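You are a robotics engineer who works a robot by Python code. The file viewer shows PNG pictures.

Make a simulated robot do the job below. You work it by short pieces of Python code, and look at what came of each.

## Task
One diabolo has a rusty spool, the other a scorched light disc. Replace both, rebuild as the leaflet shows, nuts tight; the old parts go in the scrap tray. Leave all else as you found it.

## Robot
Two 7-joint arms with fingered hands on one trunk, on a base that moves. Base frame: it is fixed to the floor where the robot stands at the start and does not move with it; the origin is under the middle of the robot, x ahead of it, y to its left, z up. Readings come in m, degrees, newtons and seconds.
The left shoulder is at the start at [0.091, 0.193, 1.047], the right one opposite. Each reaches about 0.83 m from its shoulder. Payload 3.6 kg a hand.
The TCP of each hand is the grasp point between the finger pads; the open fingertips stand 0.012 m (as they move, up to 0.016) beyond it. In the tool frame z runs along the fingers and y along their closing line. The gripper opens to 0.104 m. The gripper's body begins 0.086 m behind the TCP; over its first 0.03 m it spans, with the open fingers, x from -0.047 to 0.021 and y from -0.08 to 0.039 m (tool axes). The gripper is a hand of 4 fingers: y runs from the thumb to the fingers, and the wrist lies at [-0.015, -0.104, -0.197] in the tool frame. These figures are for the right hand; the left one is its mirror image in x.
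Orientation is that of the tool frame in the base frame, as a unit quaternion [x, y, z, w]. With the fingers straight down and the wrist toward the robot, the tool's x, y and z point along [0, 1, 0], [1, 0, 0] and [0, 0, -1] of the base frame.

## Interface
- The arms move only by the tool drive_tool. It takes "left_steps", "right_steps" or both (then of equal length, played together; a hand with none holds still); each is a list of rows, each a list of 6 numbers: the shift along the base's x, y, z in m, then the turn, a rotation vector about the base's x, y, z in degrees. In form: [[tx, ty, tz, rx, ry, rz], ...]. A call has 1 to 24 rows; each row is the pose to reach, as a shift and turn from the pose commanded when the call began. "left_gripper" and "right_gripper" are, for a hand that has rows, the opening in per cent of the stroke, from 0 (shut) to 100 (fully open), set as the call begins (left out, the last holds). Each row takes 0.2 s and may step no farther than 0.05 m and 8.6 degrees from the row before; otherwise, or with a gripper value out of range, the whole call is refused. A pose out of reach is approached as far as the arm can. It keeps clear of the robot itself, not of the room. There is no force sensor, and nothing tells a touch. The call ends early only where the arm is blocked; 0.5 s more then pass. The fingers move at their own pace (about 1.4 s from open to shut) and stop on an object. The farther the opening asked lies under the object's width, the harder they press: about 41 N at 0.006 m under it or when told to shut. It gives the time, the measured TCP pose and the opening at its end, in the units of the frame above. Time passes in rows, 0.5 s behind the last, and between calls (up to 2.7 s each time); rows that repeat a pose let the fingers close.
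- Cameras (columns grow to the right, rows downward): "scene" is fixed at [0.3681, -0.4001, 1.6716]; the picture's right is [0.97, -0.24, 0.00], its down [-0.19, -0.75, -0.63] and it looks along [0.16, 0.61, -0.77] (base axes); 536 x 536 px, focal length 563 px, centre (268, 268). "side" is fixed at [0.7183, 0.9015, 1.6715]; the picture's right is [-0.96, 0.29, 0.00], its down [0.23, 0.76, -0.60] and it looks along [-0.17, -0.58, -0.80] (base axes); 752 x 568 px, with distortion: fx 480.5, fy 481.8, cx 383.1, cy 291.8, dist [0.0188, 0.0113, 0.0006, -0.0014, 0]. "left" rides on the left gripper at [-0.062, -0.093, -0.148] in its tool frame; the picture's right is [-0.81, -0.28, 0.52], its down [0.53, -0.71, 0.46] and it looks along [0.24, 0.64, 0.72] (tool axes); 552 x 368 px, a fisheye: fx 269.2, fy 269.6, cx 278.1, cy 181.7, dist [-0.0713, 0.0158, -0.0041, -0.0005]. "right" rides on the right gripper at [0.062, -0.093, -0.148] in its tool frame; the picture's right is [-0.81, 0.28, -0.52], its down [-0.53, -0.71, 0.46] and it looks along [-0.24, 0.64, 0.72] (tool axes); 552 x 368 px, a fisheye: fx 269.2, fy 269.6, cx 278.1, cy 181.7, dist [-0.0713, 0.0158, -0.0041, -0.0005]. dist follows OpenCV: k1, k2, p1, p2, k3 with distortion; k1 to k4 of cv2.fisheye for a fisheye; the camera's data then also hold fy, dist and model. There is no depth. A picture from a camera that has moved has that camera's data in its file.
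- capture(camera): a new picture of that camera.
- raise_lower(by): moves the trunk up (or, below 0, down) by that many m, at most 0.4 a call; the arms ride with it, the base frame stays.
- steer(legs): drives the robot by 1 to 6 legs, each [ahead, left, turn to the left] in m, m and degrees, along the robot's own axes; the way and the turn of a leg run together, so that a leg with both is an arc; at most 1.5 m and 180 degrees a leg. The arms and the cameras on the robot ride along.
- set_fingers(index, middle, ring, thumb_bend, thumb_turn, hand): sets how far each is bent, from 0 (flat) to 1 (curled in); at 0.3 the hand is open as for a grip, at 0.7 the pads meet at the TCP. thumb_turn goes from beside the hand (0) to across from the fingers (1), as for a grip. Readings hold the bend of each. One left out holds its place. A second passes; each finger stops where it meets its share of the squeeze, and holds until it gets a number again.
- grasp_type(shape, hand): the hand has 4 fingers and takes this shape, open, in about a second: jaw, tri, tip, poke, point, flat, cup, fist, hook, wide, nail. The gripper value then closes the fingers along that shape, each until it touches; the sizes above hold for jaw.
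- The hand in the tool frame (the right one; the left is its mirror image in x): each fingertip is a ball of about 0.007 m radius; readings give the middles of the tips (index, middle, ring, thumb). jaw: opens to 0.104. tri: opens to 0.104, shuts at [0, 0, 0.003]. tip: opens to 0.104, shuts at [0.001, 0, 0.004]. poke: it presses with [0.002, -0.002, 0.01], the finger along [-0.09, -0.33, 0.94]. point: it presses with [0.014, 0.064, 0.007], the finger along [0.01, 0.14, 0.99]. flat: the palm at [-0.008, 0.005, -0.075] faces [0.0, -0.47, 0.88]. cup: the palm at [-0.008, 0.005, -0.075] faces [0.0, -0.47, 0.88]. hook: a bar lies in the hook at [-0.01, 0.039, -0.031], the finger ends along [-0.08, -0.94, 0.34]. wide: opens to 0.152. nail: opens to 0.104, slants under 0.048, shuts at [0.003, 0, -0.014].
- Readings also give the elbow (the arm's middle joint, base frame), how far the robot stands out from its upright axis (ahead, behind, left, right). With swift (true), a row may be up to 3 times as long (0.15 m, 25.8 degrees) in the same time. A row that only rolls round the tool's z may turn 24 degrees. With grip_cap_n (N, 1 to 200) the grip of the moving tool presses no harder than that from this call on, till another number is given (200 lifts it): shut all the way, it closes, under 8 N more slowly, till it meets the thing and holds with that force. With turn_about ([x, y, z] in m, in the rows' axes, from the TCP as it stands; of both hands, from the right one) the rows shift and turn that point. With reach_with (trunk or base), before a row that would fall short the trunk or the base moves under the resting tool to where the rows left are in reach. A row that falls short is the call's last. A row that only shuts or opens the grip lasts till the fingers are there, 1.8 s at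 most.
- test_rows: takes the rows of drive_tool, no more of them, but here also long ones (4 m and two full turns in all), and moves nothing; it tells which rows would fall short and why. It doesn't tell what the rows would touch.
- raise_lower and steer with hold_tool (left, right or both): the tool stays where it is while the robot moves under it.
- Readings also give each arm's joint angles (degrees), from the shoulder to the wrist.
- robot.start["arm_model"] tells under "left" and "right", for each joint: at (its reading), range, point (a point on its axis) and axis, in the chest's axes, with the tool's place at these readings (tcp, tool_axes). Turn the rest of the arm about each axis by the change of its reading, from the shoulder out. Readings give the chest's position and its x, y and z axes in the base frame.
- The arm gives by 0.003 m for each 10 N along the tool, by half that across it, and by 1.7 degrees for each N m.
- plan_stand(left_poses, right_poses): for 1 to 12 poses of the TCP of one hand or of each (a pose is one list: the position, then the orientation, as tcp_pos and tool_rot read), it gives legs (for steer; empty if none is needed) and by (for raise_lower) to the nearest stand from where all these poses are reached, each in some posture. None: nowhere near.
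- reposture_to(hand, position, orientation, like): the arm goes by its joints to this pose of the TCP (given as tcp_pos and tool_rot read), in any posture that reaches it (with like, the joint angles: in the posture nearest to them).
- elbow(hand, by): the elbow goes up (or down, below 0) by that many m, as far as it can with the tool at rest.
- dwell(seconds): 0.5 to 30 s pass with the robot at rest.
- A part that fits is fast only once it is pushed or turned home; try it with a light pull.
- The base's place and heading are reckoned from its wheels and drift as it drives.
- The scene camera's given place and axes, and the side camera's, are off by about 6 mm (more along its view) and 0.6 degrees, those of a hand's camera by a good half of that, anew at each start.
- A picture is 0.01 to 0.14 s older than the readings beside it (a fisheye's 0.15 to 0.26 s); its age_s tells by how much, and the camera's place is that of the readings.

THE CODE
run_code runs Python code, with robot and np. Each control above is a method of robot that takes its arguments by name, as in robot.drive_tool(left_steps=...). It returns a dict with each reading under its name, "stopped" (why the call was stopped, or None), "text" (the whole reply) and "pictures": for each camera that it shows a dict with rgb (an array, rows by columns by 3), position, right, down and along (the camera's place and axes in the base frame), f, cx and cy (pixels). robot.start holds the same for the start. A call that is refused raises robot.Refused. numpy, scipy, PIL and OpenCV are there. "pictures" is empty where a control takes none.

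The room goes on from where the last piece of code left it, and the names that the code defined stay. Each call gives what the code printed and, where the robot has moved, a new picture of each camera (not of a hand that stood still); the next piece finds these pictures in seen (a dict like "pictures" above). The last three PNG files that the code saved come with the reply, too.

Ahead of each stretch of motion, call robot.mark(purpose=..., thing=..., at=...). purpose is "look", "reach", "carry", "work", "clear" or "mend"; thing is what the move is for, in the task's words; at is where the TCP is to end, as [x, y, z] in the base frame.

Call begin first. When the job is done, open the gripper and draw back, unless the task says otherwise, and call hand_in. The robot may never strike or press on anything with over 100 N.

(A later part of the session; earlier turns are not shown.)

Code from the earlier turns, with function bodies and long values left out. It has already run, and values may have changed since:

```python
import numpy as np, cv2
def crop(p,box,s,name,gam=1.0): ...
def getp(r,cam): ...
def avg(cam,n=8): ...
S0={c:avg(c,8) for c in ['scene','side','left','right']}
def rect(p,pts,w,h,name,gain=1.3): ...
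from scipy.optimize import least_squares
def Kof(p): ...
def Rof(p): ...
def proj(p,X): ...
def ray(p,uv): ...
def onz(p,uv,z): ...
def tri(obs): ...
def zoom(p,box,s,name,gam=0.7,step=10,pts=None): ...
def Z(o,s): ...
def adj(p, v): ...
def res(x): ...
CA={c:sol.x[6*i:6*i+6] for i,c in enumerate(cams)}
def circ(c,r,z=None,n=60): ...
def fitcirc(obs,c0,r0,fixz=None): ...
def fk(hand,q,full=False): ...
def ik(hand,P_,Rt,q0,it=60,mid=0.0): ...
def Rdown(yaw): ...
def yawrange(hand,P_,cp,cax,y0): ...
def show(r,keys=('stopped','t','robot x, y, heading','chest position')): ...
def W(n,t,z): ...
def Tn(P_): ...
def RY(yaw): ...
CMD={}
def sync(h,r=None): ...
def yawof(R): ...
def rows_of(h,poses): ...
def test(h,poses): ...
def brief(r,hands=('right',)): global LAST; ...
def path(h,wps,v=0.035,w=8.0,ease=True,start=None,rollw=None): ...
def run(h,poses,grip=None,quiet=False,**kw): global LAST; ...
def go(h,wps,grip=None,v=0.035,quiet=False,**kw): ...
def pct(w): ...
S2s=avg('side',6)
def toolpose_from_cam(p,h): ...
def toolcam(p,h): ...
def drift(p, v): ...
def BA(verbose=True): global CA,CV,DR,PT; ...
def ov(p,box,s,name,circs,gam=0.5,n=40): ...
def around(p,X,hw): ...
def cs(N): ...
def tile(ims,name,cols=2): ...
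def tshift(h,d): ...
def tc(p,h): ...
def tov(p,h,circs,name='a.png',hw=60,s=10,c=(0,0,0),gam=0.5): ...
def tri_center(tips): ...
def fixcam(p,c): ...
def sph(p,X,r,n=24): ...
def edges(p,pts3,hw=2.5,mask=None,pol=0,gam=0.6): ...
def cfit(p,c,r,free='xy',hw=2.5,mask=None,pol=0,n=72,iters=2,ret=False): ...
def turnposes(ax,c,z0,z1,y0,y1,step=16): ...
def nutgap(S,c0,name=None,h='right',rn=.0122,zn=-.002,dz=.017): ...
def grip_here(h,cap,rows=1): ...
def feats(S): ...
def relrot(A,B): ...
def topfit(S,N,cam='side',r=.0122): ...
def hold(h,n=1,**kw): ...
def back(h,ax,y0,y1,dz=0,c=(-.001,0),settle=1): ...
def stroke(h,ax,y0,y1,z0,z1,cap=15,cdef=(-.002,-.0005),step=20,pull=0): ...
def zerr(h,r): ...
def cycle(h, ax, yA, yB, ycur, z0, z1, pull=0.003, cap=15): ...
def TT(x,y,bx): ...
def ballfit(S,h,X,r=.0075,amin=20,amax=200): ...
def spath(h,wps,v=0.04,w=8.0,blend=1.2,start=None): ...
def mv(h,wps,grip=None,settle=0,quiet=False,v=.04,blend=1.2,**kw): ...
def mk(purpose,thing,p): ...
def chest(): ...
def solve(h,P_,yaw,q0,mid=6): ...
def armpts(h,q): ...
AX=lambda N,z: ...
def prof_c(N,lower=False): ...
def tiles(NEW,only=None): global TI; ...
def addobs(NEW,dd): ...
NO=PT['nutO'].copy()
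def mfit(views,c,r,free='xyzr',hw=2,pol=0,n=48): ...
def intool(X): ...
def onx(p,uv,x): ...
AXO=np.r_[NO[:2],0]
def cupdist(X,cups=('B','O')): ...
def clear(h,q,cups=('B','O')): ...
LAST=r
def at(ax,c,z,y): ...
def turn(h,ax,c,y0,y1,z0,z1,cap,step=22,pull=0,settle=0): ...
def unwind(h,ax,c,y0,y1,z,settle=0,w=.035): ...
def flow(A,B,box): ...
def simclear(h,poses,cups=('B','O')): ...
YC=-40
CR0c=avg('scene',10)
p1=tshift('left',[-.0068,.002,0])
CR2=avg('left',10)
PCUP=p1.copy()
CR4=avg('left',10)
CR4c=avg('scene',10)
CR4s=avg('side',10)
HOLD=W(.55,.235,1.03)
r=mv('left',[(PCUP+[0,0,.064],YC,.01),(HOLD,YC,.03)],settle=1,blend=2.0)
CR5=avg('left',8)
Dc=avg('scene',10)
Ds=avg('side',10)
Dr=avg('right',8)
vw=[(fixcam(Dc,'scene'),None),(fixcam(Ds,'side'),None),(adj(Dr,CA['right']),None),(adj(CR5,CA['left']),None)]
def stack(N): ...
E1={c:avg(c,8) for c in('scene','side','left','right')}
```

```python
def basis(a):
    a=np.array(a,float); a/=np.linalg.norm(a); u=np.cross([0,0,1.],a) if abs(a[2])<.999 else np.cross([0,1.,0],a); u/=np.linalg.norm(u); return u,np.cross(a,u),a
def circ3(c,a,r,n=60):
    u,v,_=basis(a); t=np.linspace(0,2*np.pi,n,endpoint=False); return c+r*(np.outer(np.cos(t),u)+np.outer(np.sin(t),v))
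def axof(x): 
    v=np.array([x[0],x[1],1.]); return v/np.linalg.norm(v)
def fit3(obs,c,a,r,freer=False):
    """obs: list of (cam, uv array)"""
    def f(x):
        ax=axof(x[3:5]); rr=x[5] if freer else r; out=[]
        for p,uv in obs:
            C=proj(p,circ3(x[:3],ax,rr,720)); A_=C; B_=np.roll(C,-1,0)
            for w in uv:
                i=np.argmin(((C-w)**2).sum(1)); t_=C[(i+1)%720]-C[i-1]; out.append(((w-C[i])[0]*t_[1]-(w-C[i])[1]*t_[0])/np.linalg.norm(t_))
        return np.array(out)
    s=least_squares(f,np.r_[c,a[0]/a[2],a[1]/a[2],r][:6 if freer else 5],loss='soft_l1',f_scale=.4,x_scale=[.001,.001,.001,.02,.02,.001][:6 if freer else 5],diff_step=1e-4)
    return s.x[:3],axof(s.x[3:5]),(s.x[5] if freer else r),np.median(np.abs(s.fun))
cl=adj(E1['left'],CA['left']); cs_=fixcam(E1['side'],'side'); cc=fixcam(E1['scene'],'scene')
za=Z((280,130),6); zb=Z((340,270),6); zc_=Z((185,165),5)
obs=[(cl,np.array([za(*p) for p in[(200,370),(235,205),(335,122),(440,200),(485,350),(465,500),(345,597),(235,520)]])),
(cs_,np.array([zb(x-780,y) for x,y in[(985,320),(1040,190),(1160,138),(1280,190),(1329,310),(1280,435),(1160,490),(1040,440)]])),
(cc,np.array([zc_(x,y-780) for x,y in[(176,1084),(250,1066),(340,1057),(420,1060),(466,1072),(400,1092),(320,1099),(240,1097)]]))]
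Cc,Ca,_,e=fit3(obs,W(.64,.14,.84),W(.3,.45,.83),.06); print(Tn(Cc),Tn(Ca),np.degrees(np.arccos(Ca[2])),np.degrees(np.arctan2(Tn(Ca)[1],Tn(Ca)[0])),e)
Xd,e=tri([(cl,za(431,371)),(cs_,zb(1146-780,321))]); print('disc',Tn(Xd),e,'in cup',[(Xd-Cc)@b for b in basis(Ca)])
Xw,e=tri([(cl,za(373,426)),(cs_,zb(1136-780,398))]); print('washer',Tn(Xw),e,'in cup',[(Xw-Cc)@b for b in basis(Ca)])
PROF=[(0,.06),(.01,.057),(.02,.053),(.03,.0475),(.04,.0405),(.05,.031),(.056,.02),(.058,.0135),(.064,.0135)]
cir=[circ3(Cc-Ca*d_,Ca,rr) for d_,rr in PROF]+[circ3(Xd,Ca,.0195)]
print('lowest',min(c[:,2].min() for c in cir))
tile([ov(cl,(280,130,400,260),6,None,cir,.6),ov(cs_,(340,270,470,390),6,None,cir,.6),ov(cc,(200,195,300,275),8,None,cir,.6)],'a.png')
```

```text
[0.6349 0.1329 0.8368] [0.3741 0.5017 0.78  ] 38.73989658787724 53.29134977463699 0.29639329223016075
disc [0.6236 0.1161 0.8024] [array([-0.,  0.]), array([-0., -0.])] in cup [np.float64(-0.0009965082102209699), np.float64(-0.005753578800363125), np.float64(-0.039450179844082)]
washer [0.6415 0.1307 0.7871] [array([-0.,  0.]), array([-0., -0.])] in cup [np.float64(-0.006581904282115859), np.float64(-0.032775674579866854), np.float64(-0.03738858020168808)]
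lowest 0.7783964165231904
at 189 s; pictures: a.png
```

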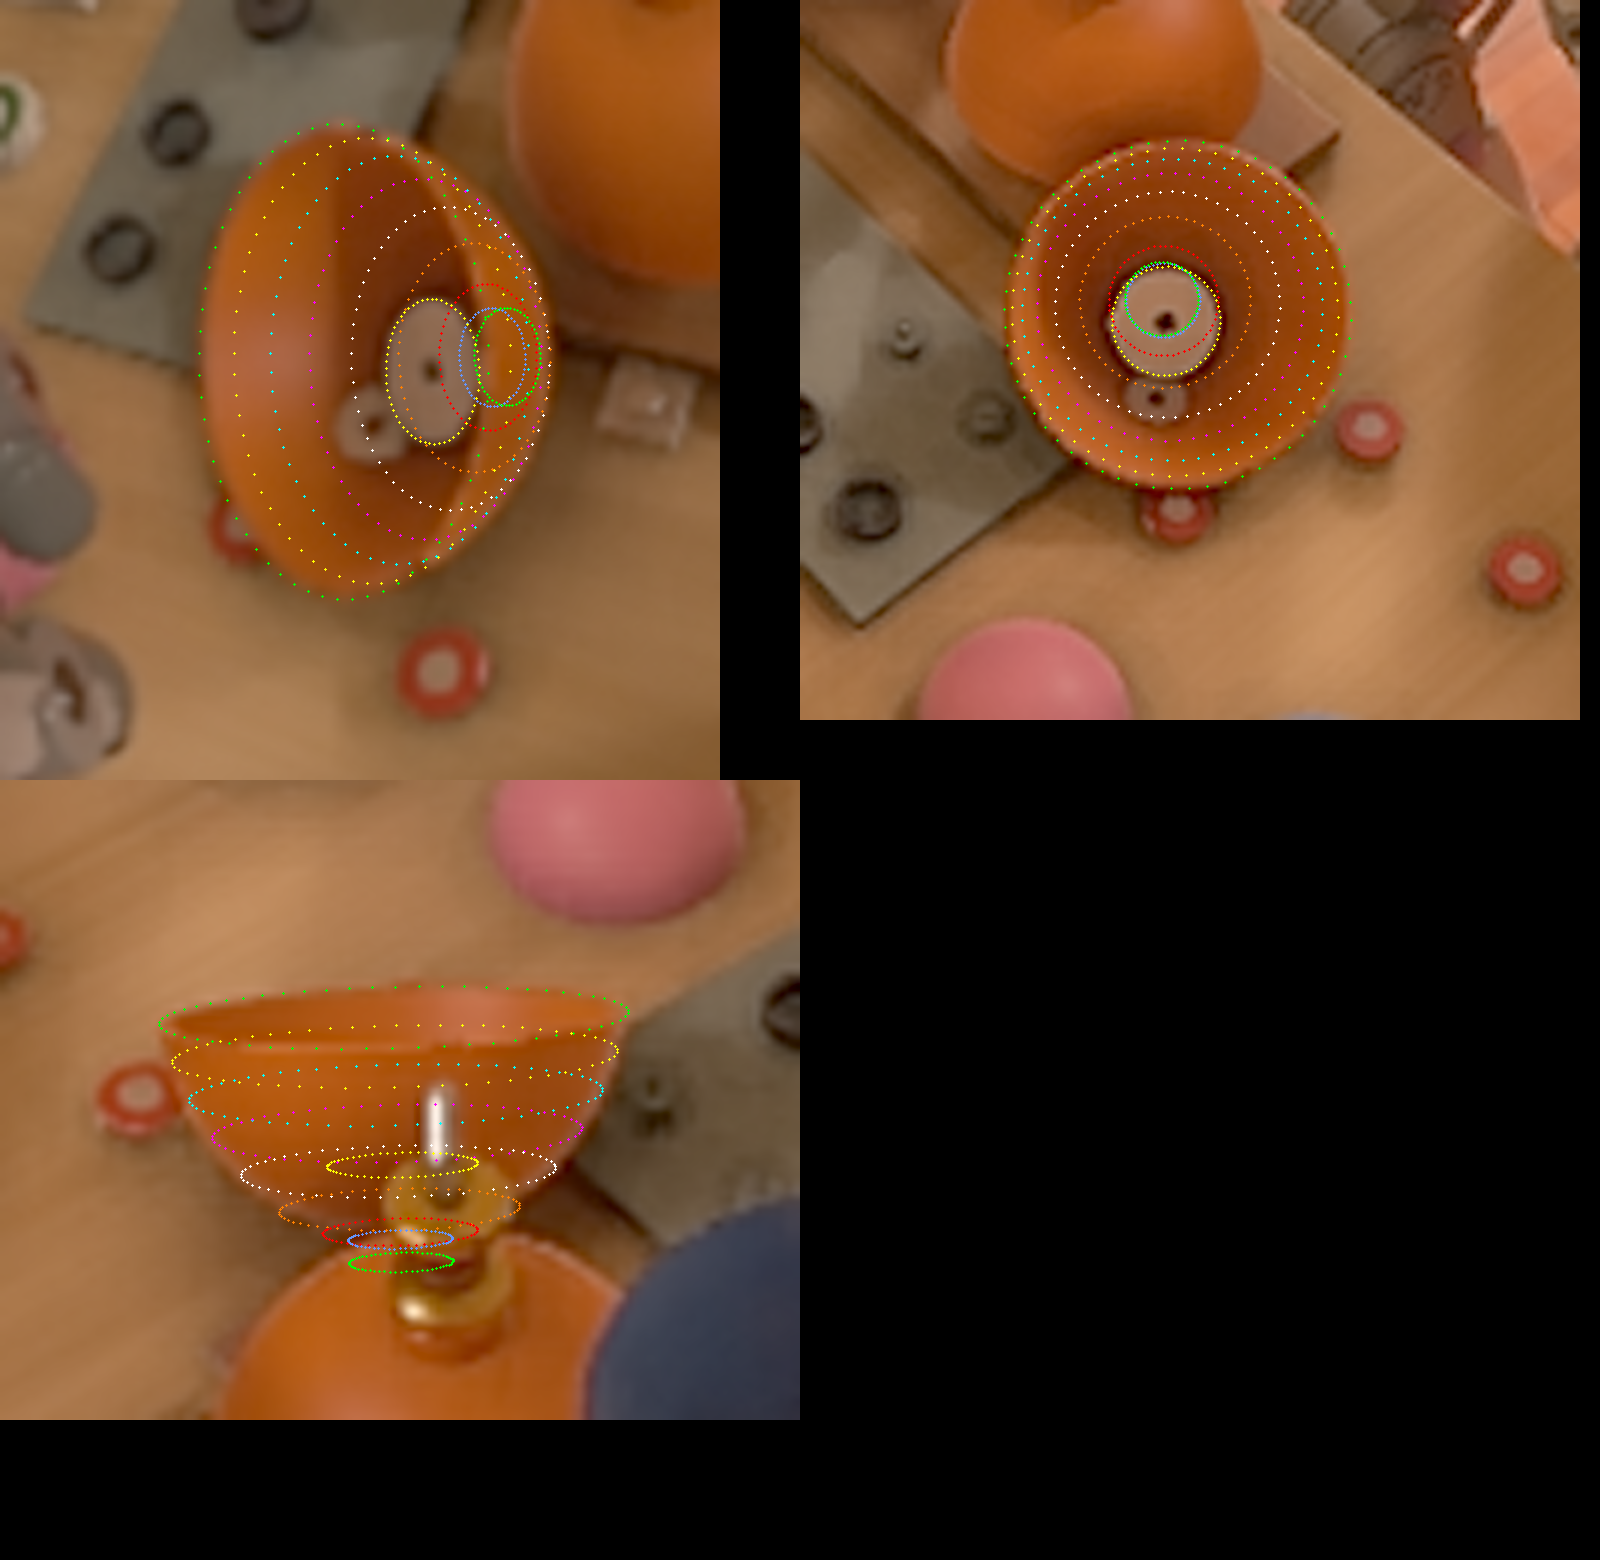

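```python
def onx2(p,uv,x,P_,R_):
    d=R_.T@ray(p,uv); o=R_.T@(p['position']-P_); return o+d*(x-o[0])/d[0]
sd=fixcam(S2s,'side'); zd=Z((300,110),8); P2=W(.5672,-.1206,.9955); R2=RY(-30)
print('cam',R2.T@(sd['position']-P2))
for nm,(uv,x) in dict(idxPIP=((221,571),.016),idxDIP=((245,642),.016),idxTip=((275,655),.0085),ringPIP=((165,535),-.02),thIP=((511,564),.007),thTip=((470,608),0),thMCP=((515,455),0)).items(): print(nm,onx2(sd,zd(*uv),x,P2,R2))
tile([zoom(S2s,(305,140,375,200),10,None,.6),zoom(E1['side'],(235,85,305,155),10,None,.6),zoom(E1['scene'],(400,265,470,335),10,None,.6),zoom(E1['scene'],(140,80,210,150),10,None,.6)],'a.png')
```

```text
cam [ 0.7821  0.0832 -0.6731]
idxPIP [ 0.016   0.0387 -0.0343]
idxDIP [ 0.016   0.0348 -0.0106]
idxTip [0.0085 0.0269 0.0016]
ringPIP [-0.02    0.0499 -0.0184]
thIP [ 0.007  -0.0363 -0.0166]
thTip [ 0.     -0.026   0.0021]
thMCP [-0.     -0.0396 -0.0453]
at 189 s; pictures: a.png
```

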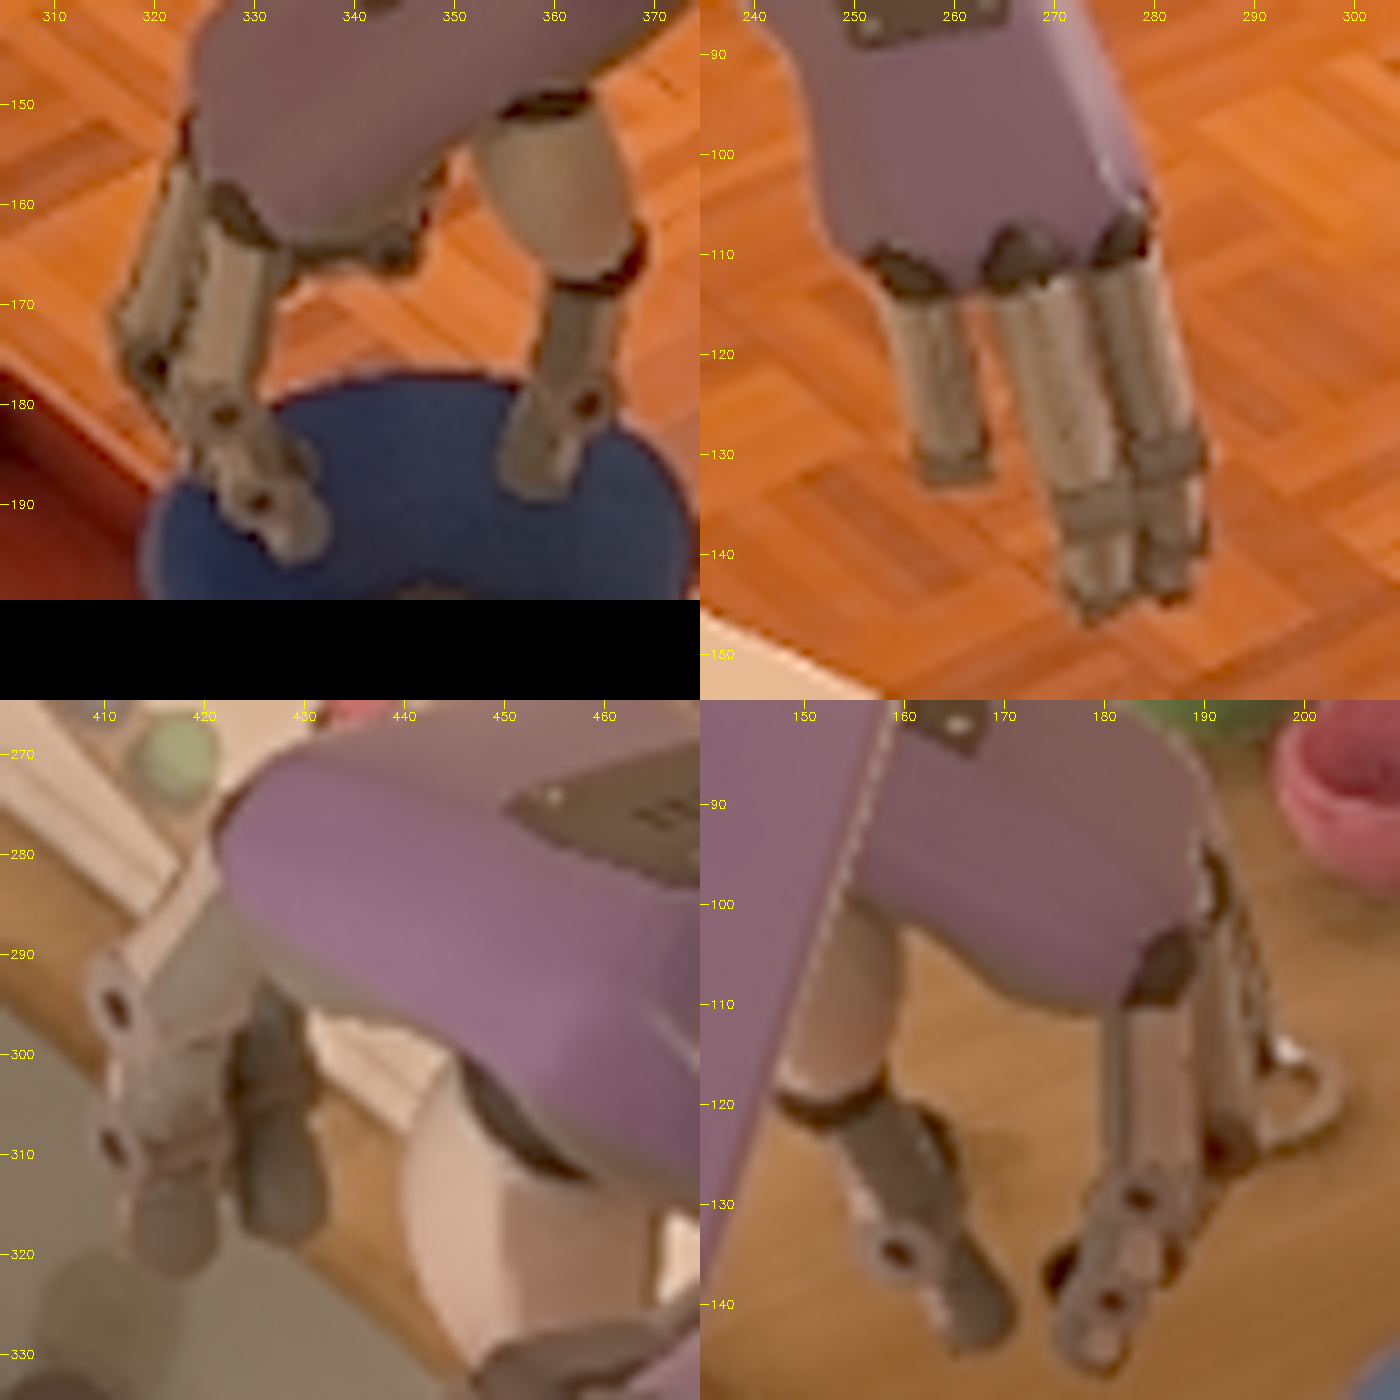

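```python
qR=np.array(LAST['right_joint angles'])
for y in(20,35,50):
    q,e=solve('right',AX(AXO,.897),y,[140,40,-80,110,100,-90,20],mid=2); print(y,np.round(q),clear('right',q,('B',)))
YO=35
wps=[(W(.58,-.1,1.035),50),(AX(AXO,1.0),YO),(AX(AXO,.96),YO,.025)]
ps=spath('right',wps); print(len(ps),simclear('right',ps,('B',)),test('right',ps+[(AX(AXO,.895),RY(YO))]).split('\n')[0])
```

```text
20 [131.  29. -89. 129.  60. -84.  82.] {'fore': np.float64(0.053), 'up': np.float64(0.131), 'cam': np.float64(0.137), 'hand': np.float64(0.042), 'elb': array([ 0.5 , -0.32,  1.09])}
35 [127.  33. -85. 128.  63. -75.  63.] {'fore': np.float64(0.047), 'up': np.float64(0.141), 'cam': np.float64(0.117), 'hand': np.float64(0.037), 'elb': array([ 0.49, -0.34,  1.07])}
50 [124.  36. -82. 125.  70. -68.  42.] {'fore': np.float64(0.042), 'up': np.float64(0.147), 'cam': np.float64(0.097), 'hand': np.float64(0.03), 'elb': array([ 0.48, -0.35,  1.06])}
12 ({'fore': 0.101, 'up': 0.16, 'cam': 0.158, 'hand': 0.071}, array([135.,  33., -81., 125.,  74., -78.,  60.]), array([ 0.48, -0.34,  1.11])) every row is in reach
at 189 s; pictures: scene, side
```

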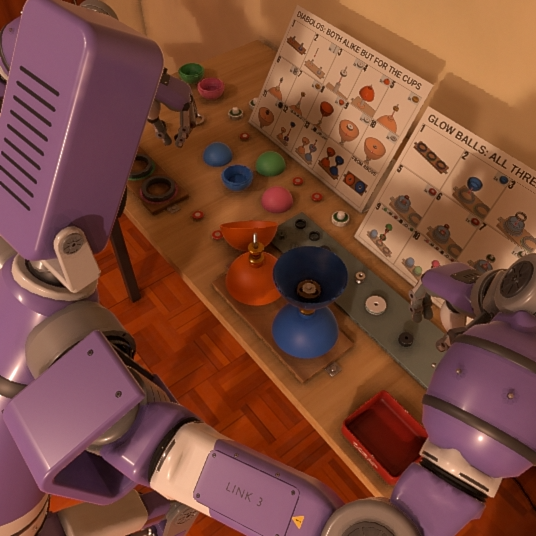

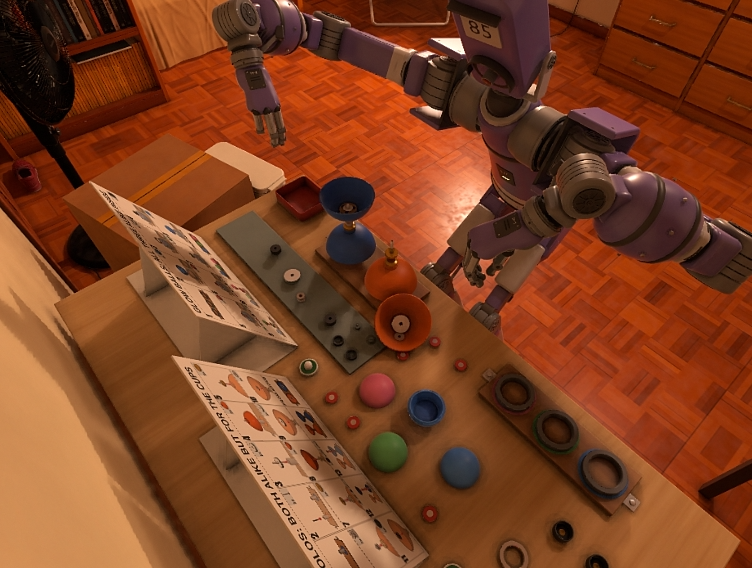

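```python
mk('reach','upper spacer of the orange diabolo',AX(AXO,.9105))
r=mv('right',[(W(.58,-.1,1.035),50),(AX(AXO,1.005),YO),(AX(AXO,.975),YO,.025)],grip=pct(.040),settle=1)
H1=avg('right',10)
_=tov(H1,'right',[circ([0,0,.0275],.0025,n=16),circ([0,0,.065],.0138),circ([0,0,.094],.0138)],'a.png',hw=50,s=12,c=(0,0,.04),gam=.6)
```

```text
t=191.8 stopped=None
 right: T=[0.5678 0.0227 0.9763] yaw=34.8 err(mm,T)=[ 0.  -0.5  1.3] roterr=[ 0.23  0.1  -0.2 ] w=0.0385 q=[147.7, 33.1, -90.0, 124.0, 80.9, -69.7, 61.6] elbow=[ 0.4666 -0.3391  1.1628]
   tips=[[0.0087, 0.0272, 0.0038], [-0.0075, 0.0262, 0.0043], [-0.0249, -0.0072, -0.0551], [-0.0003, -0.0281, 0.0035]] bend=[0.54, 0.54, 0.95, 0.55, 1.0]
at 192 s; pictures: scene, right, side, a.png
```

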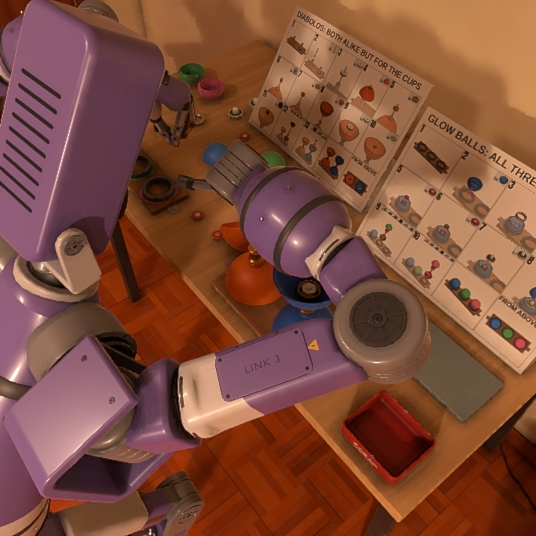

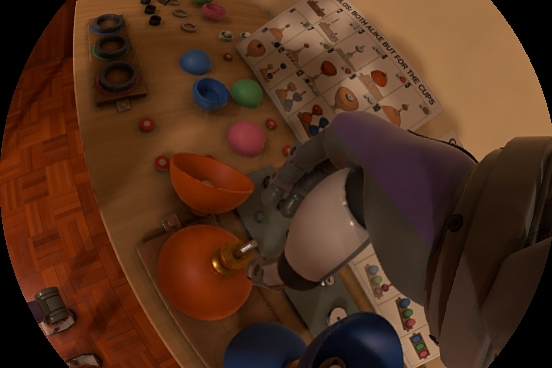

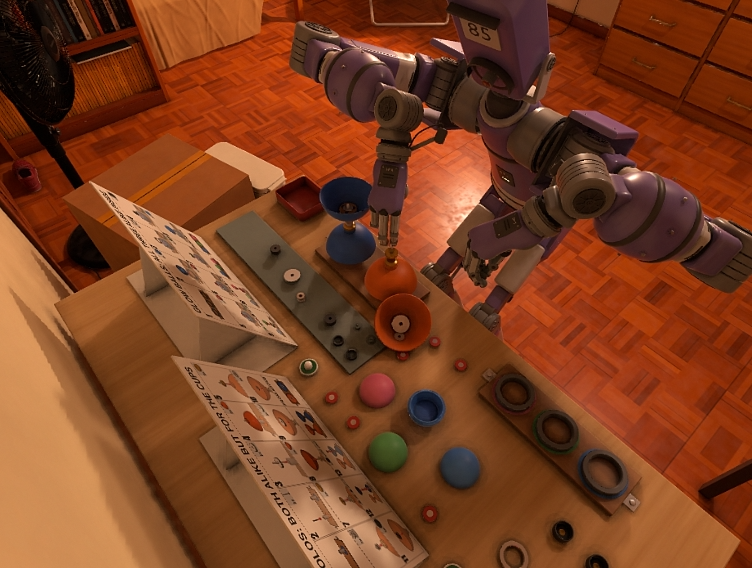

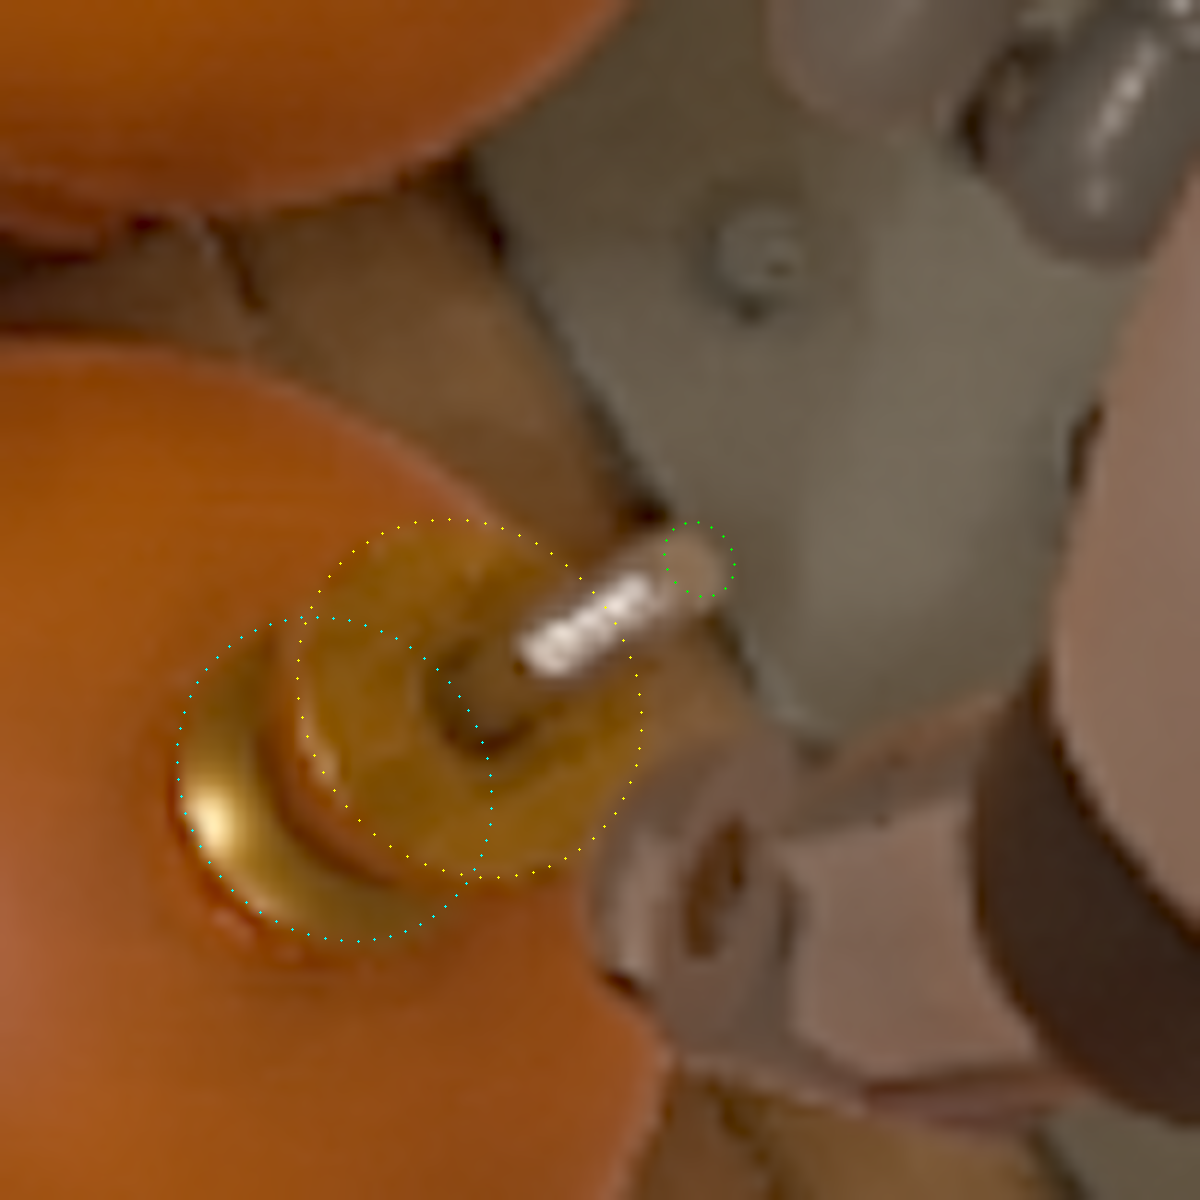

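```python
r=mv('right',[(AX(AXO,.922),YO,.025),(AX(AXO,.9105),YO,.012)],settle=1,quiet=True); print(zerr('right',r),clear('right',r['right_joint angles'],('B',)))
H2=avg('right',8)
r=run('right',[CMD['right']]*2,grip=0,grip_cap_n=10); print(tri_center(r['right_fingertips']))
H3=avg('right',8); H3s=avg('side',6)
tile([tov(S,'right',[circ([0,0,.0005],.0138),circ([0,0,-.036],.003,n=16)],None,hw=45,s=8,gam=.6) for S in(H2,H3)],'a.png')
print(flow(E1['side'],H3s,(384,240,400,272)))
```

```text
(np.float64(0.4), np.float64(1.9)) {'fore': np.float64(0.075), 'up': np.float64(0.17), 'cam': np.float64(0.126), 'hand': np.float64(0.045), 'elb': array([ 0.48, -0.34,  1.13])}
t=194.8 stopped=None
 right: T=[0.5671 0.0226 0.911 ] yaw=35.0 err(mm,T)=[-0.7 -0.6  0.5] roterr=[0.07 0.09 0.02] w=0.0189 q=[140.1, 33.1, -94.8, 127.7, 68.6, -67.4, 66.7] elbow=[ 0.4775 -0.3343  1.1247]
   tips=[[0.0079, 0.0158, 0.0042], [-0.0084, 0.0154, 0.0038], [-0.0253, -0.007, -0.0608], [-0.0001, -0.0191, 0.0032]] bend=[0.64, 0.63, 0.99, 0.62, 1.0]
(array([ 0.0002, -0.0008]), np.float64(0.018310824772798315))
[2.12 1.31]
at 195 s; pictures: scene, right, side, a.png
```

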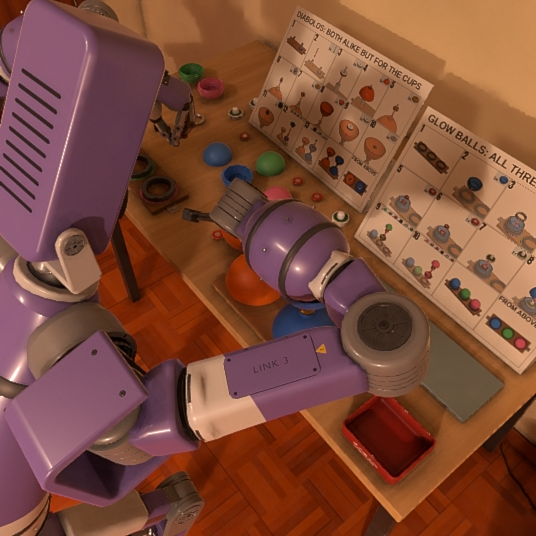

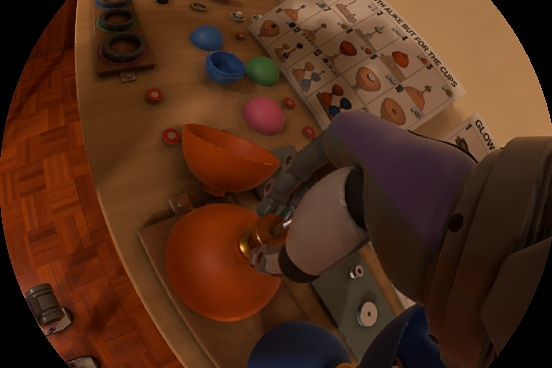

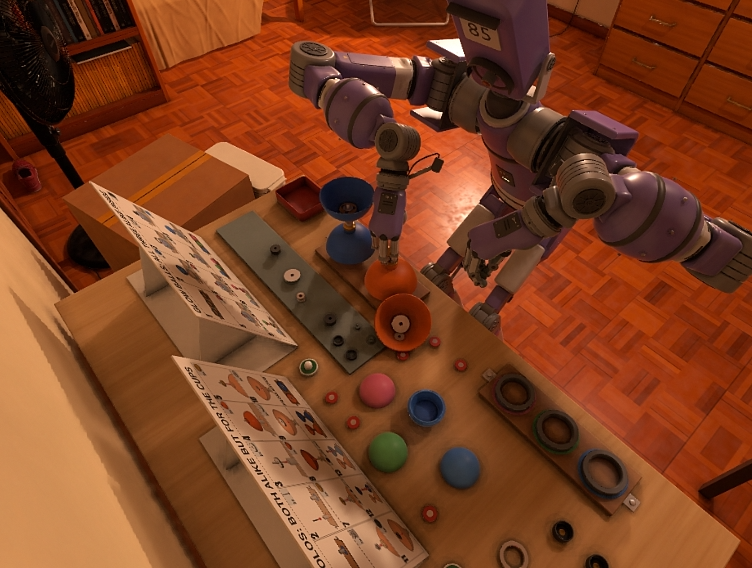

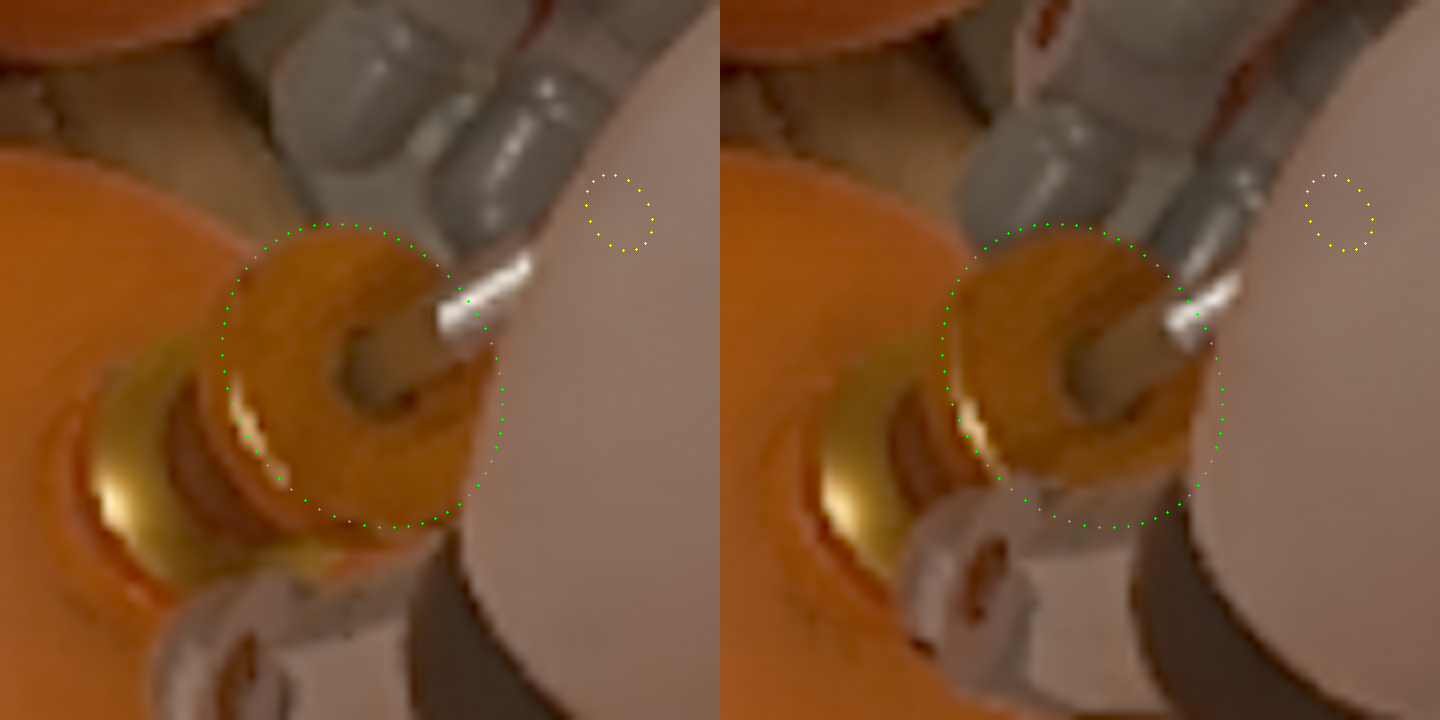

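```python
SPSPOT=W(.70,-.315,.7985)
mk('carry','upper spacer of the orange diabolo',SPSPOT)
pu=tshift('right',[.0005,.0004,0])
r=mv('right',[(np.r_[pu[:2],.96],YO,.012),(np.r_[pu[:2],.978],YO,.02)],settle=1,quiet=True)
H4=avg('right',10); H4s=avg('side',6)
i1=tov(H4,'right',[circ([0,0,.0005],.0138),circ([0,0,.0315],.003,n=16),circ([0,0,.077],.01)],None,hw=45,s=8,c=(0,0,.02),gam=.6)
tile([i1,zoom(H4s,(370,215,415,275),12,None,.6)],'a.png')
wps=[(AX(AXO,1.012),40),(W(.66,-.2,1.015),65),(SPSPOT+[0,0,.10],70),(SPSPOT+[0,0,.012],70,.035),(SPSPOT,70,.008)]
print(simclear('right',spath('right',wps),('B',)),len(spath('right',wps)))
```

```text
({'fore': 0.139, 'up': 0.188, 'cam': 0.166, 'hand': 0.096}, array([103.,  58., -67.,  70., 111., -73., -65.]), array([ 0.39, -0.44,  1.  ])) 17
at 197 s; pictures: scene, right, side, a.png
```

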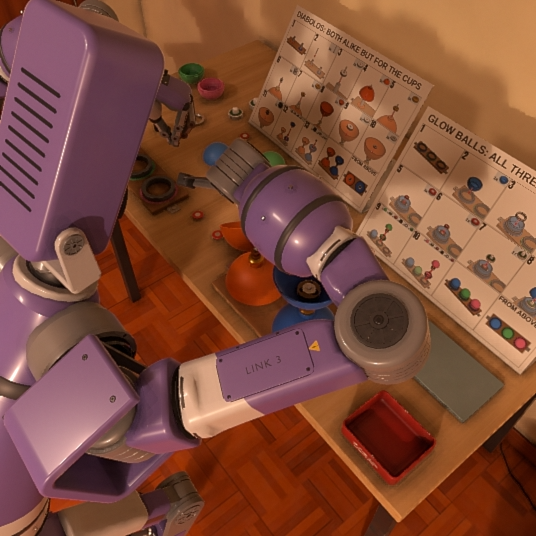

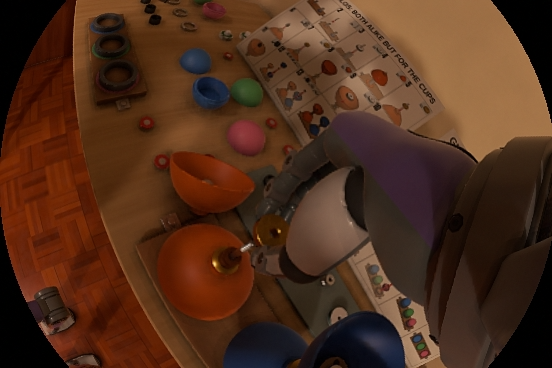

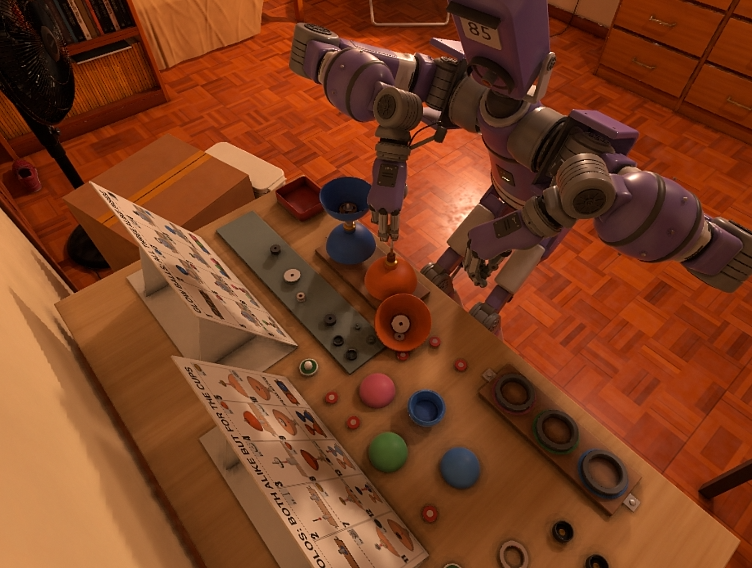

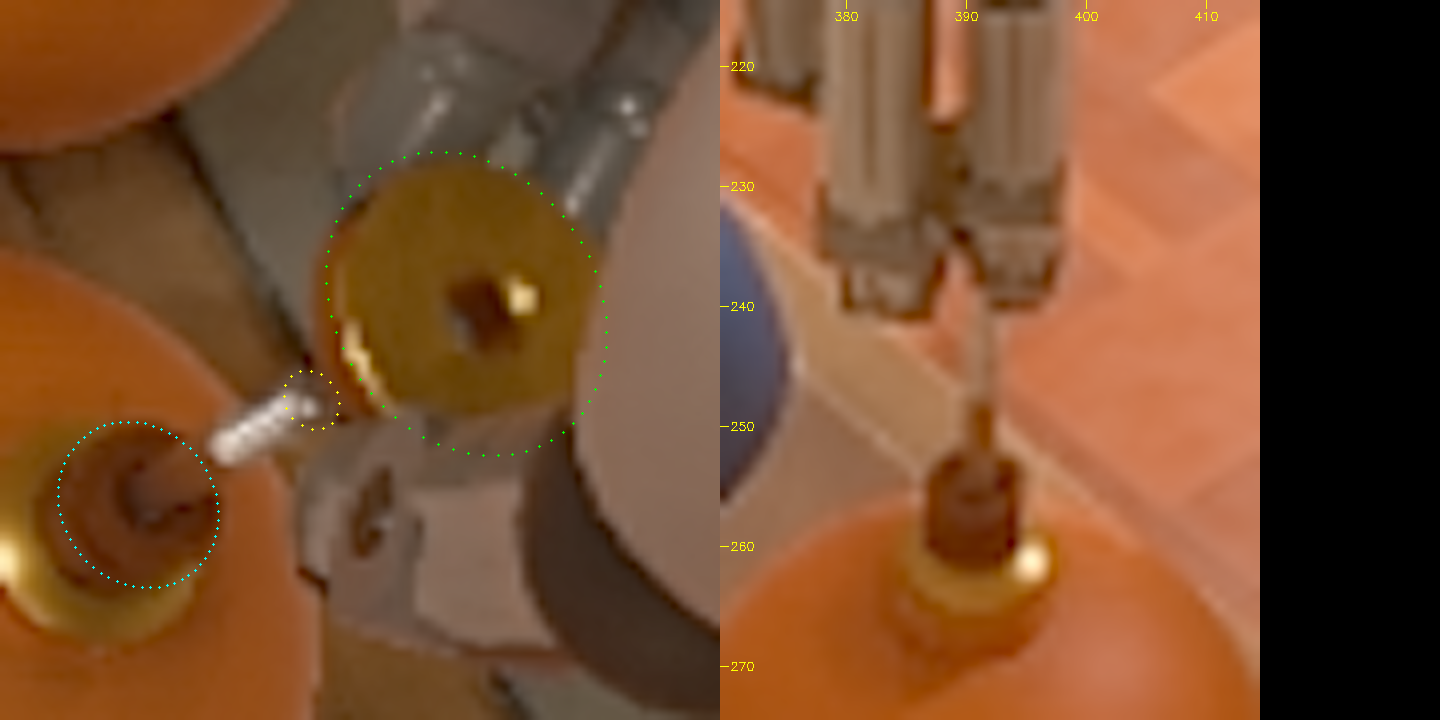

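```python
r=mv('right',wps,settle=1); print(zerr('right',r))
H5=avg('right',6)
mk('clear','upper spacer of the orange diabolo',SPSPOT)
r=run('right',[CMD['right']],grip=pct(.038),quiet=True); print(zerr('right',r))
H6=avg('right',6)
tile([tov(S,'right',[circ([0,0,.0005],.0138)],None,hw=45,s=8,gam=.6) for S in(H5,H6)],'a.png')
```

```text
t=200.7 stopped=None
 right: T=[ 0.7015 -0.3151  0.8007] yaw=70.0 err(mm,T)=[ 1.5 -0.1  2.2] roterr=[ 0.21 -0.09 -0.01] w=0.0182 q=[112.9, 58.9, -82.5, 70.2, 119.3, -68.0, -67.4] elbow=[ 0.3927 -0.4399  1.0233]
   tips=[[0.0095, 0.0142, 0.0041], [-0.0093, 0.0163, 0.0037], [-0.0249, -0.004, -0.0665], [-0.0001, -0.0191, 0.0032]] bend=[0.64, 0.63, 1.0, 0.62, 1.0]
(np.float64(2.2), np.float64(2.3))
(np.float64(2.0), np.float64(2.7))
at 202 s; pictures: scene, right, side, a.png
```

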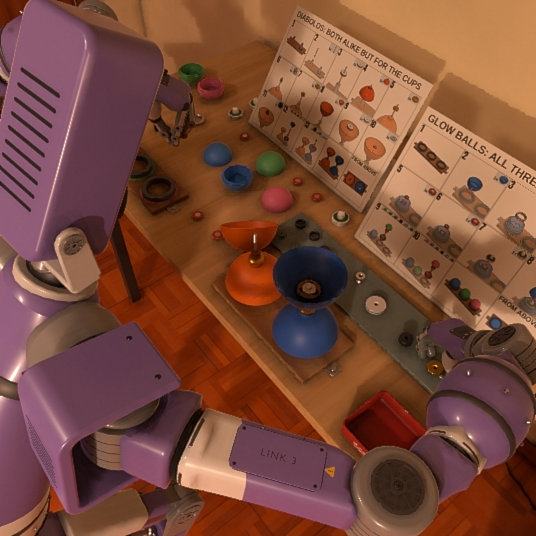

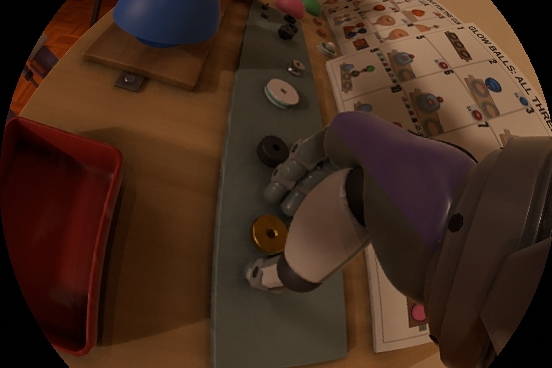

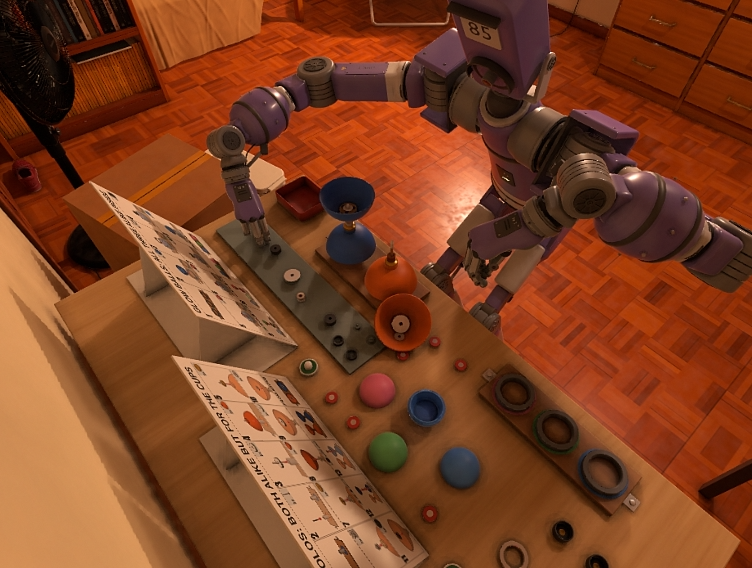

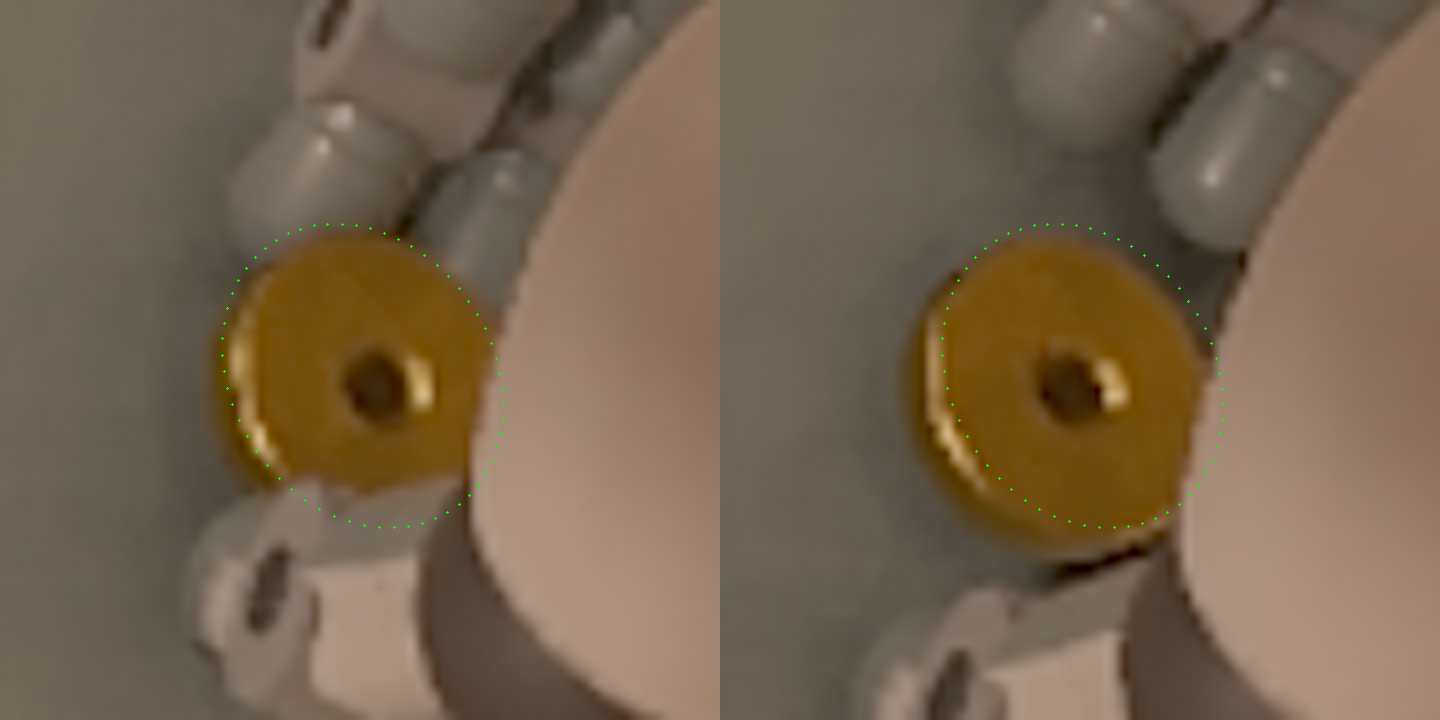

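```python
SPACER_pick=dict(p=SPSPOT.copy(),yaw=70,img=H6)
cS=np.array([0.0003,.0012])
PS=at(AXO,cS,.900,YO)[0]
mk('reach','rusty spool',PS)
wps=[(SPSPOT+[0,0,.03],70,.02),(W(.69,-.28,.93),70),(W(.66,-.2,1.015),62),(np.r_[PS[:2],1.012],40),(np.r_[PS[:2],.96],YO),(np.r_[PS[:2],.912],YO,.028),(PS,YO,.012)]
print(simclear('right',spath('right',wps),('B',)),len(spath('right',wps)))
r=mv('right',wps,grip=pct(.034),settle=1); print(zerr('right',r),clear('right',r['right_joint angles'],('B',)))
H7=avg('right',6)
_=tov(H7,'right',[circ([.0003,.0012,-.003],.01),circ([.0003,.0012,.018],.0138)],'a.png',hw=45,s=8,gam=.55)
```

```text
({'fore': 0.048, 'up': 0.139, 'cam': 0.119, 'hand': 0.039}, array([127.,  33., -84., 128.,  63., -77.,  63.]), array([ 0.49, -0.34,  1.07])) 19
t=206.4 stopped=None
 right: T=[0.565  0.0214 0.9022] yaw=35.1 err(mm,T)=[-2.  -0.9  2.2] roterr=[-0.13 -0.34  0.13] w=0.0319 q=[139.6, 33.3, -96.4, 128.6, 66.4, -66.6, 67.7] elbow=[ 0.4787 -0.34    1.1243]
   tips=[[0.0083, 0.0247, 0.004], [-0.0086, 0.0227, 0.0043], [-0.0246, -0.0069, -0.0553], [0.0005, -0.0248, 0.0034]] bend=[0.57, 0.57, 0.95, 0.58, 1.0]
(np.float64(2.2), np.float64(1.2)) {'fore': np.float64(0.066), 'up': np.float64(0.168), 'cam': np.float64(0.12), 'hand': np.float64(0.039), 'elb': array([ 0.48, -0.34,  1.12])}
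at 206 s; pictures: scene, right, side, a.png
```

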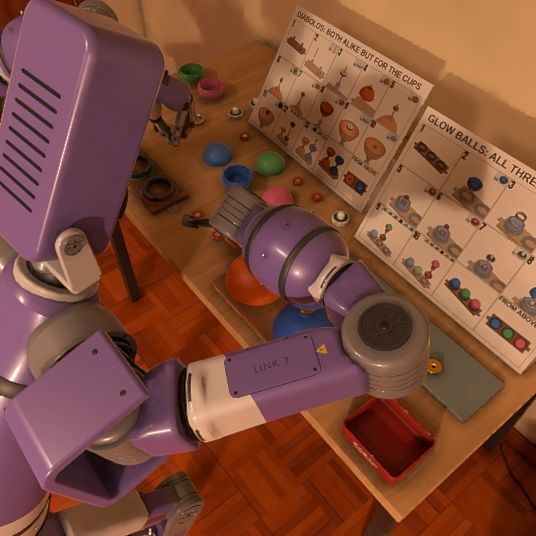

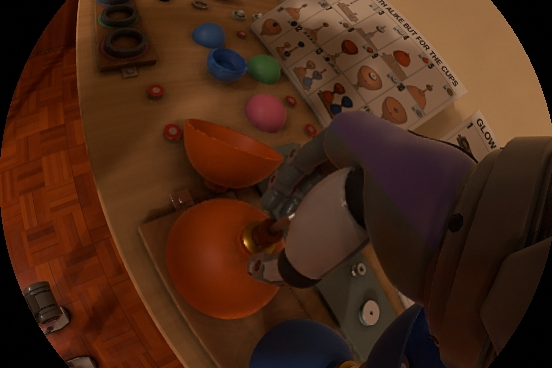

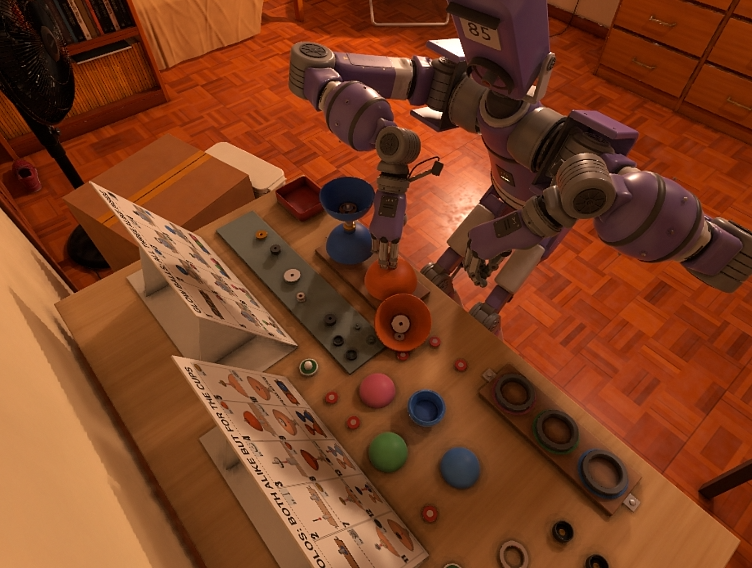

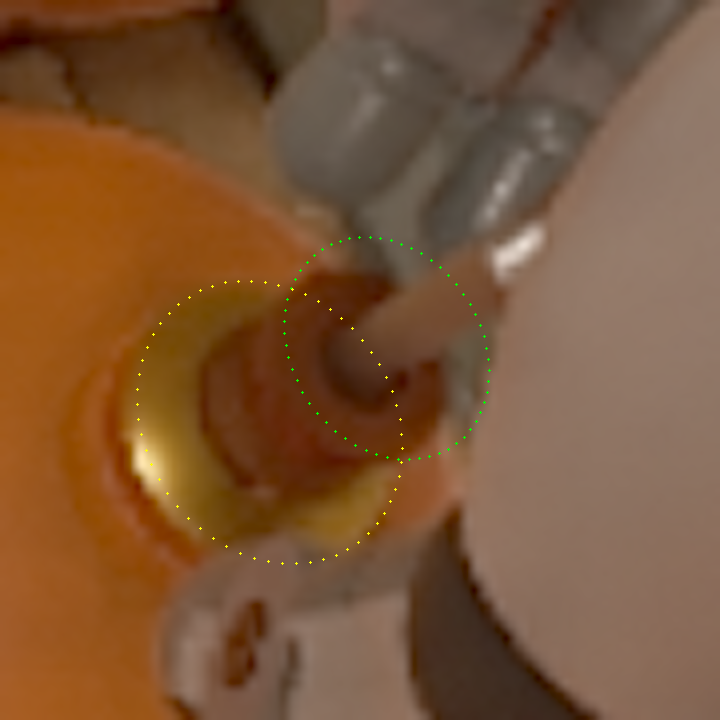

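```python
import inspect
H8=avg('right',6)
from PIL import Image
Image.fromarray(H8['rgb'].astype(np.uint8)).resize((1104,736),Image.LANCZOS).save('a.png')
Sc=avg('scene',6); Ss=avg('side',6)
Image.fromarray(Sc['rgb'].astype(np.uint8)).resize((1072,1072),Image.LANCZOS).save('b.png')
Image.fromarray(Ss['rgb'].astype(np.uint8)).resize((1128,852),Image.LANCZOS).save('c.png')
```

```text
at 206 s; pictures: a.png, b.png, c.png
```

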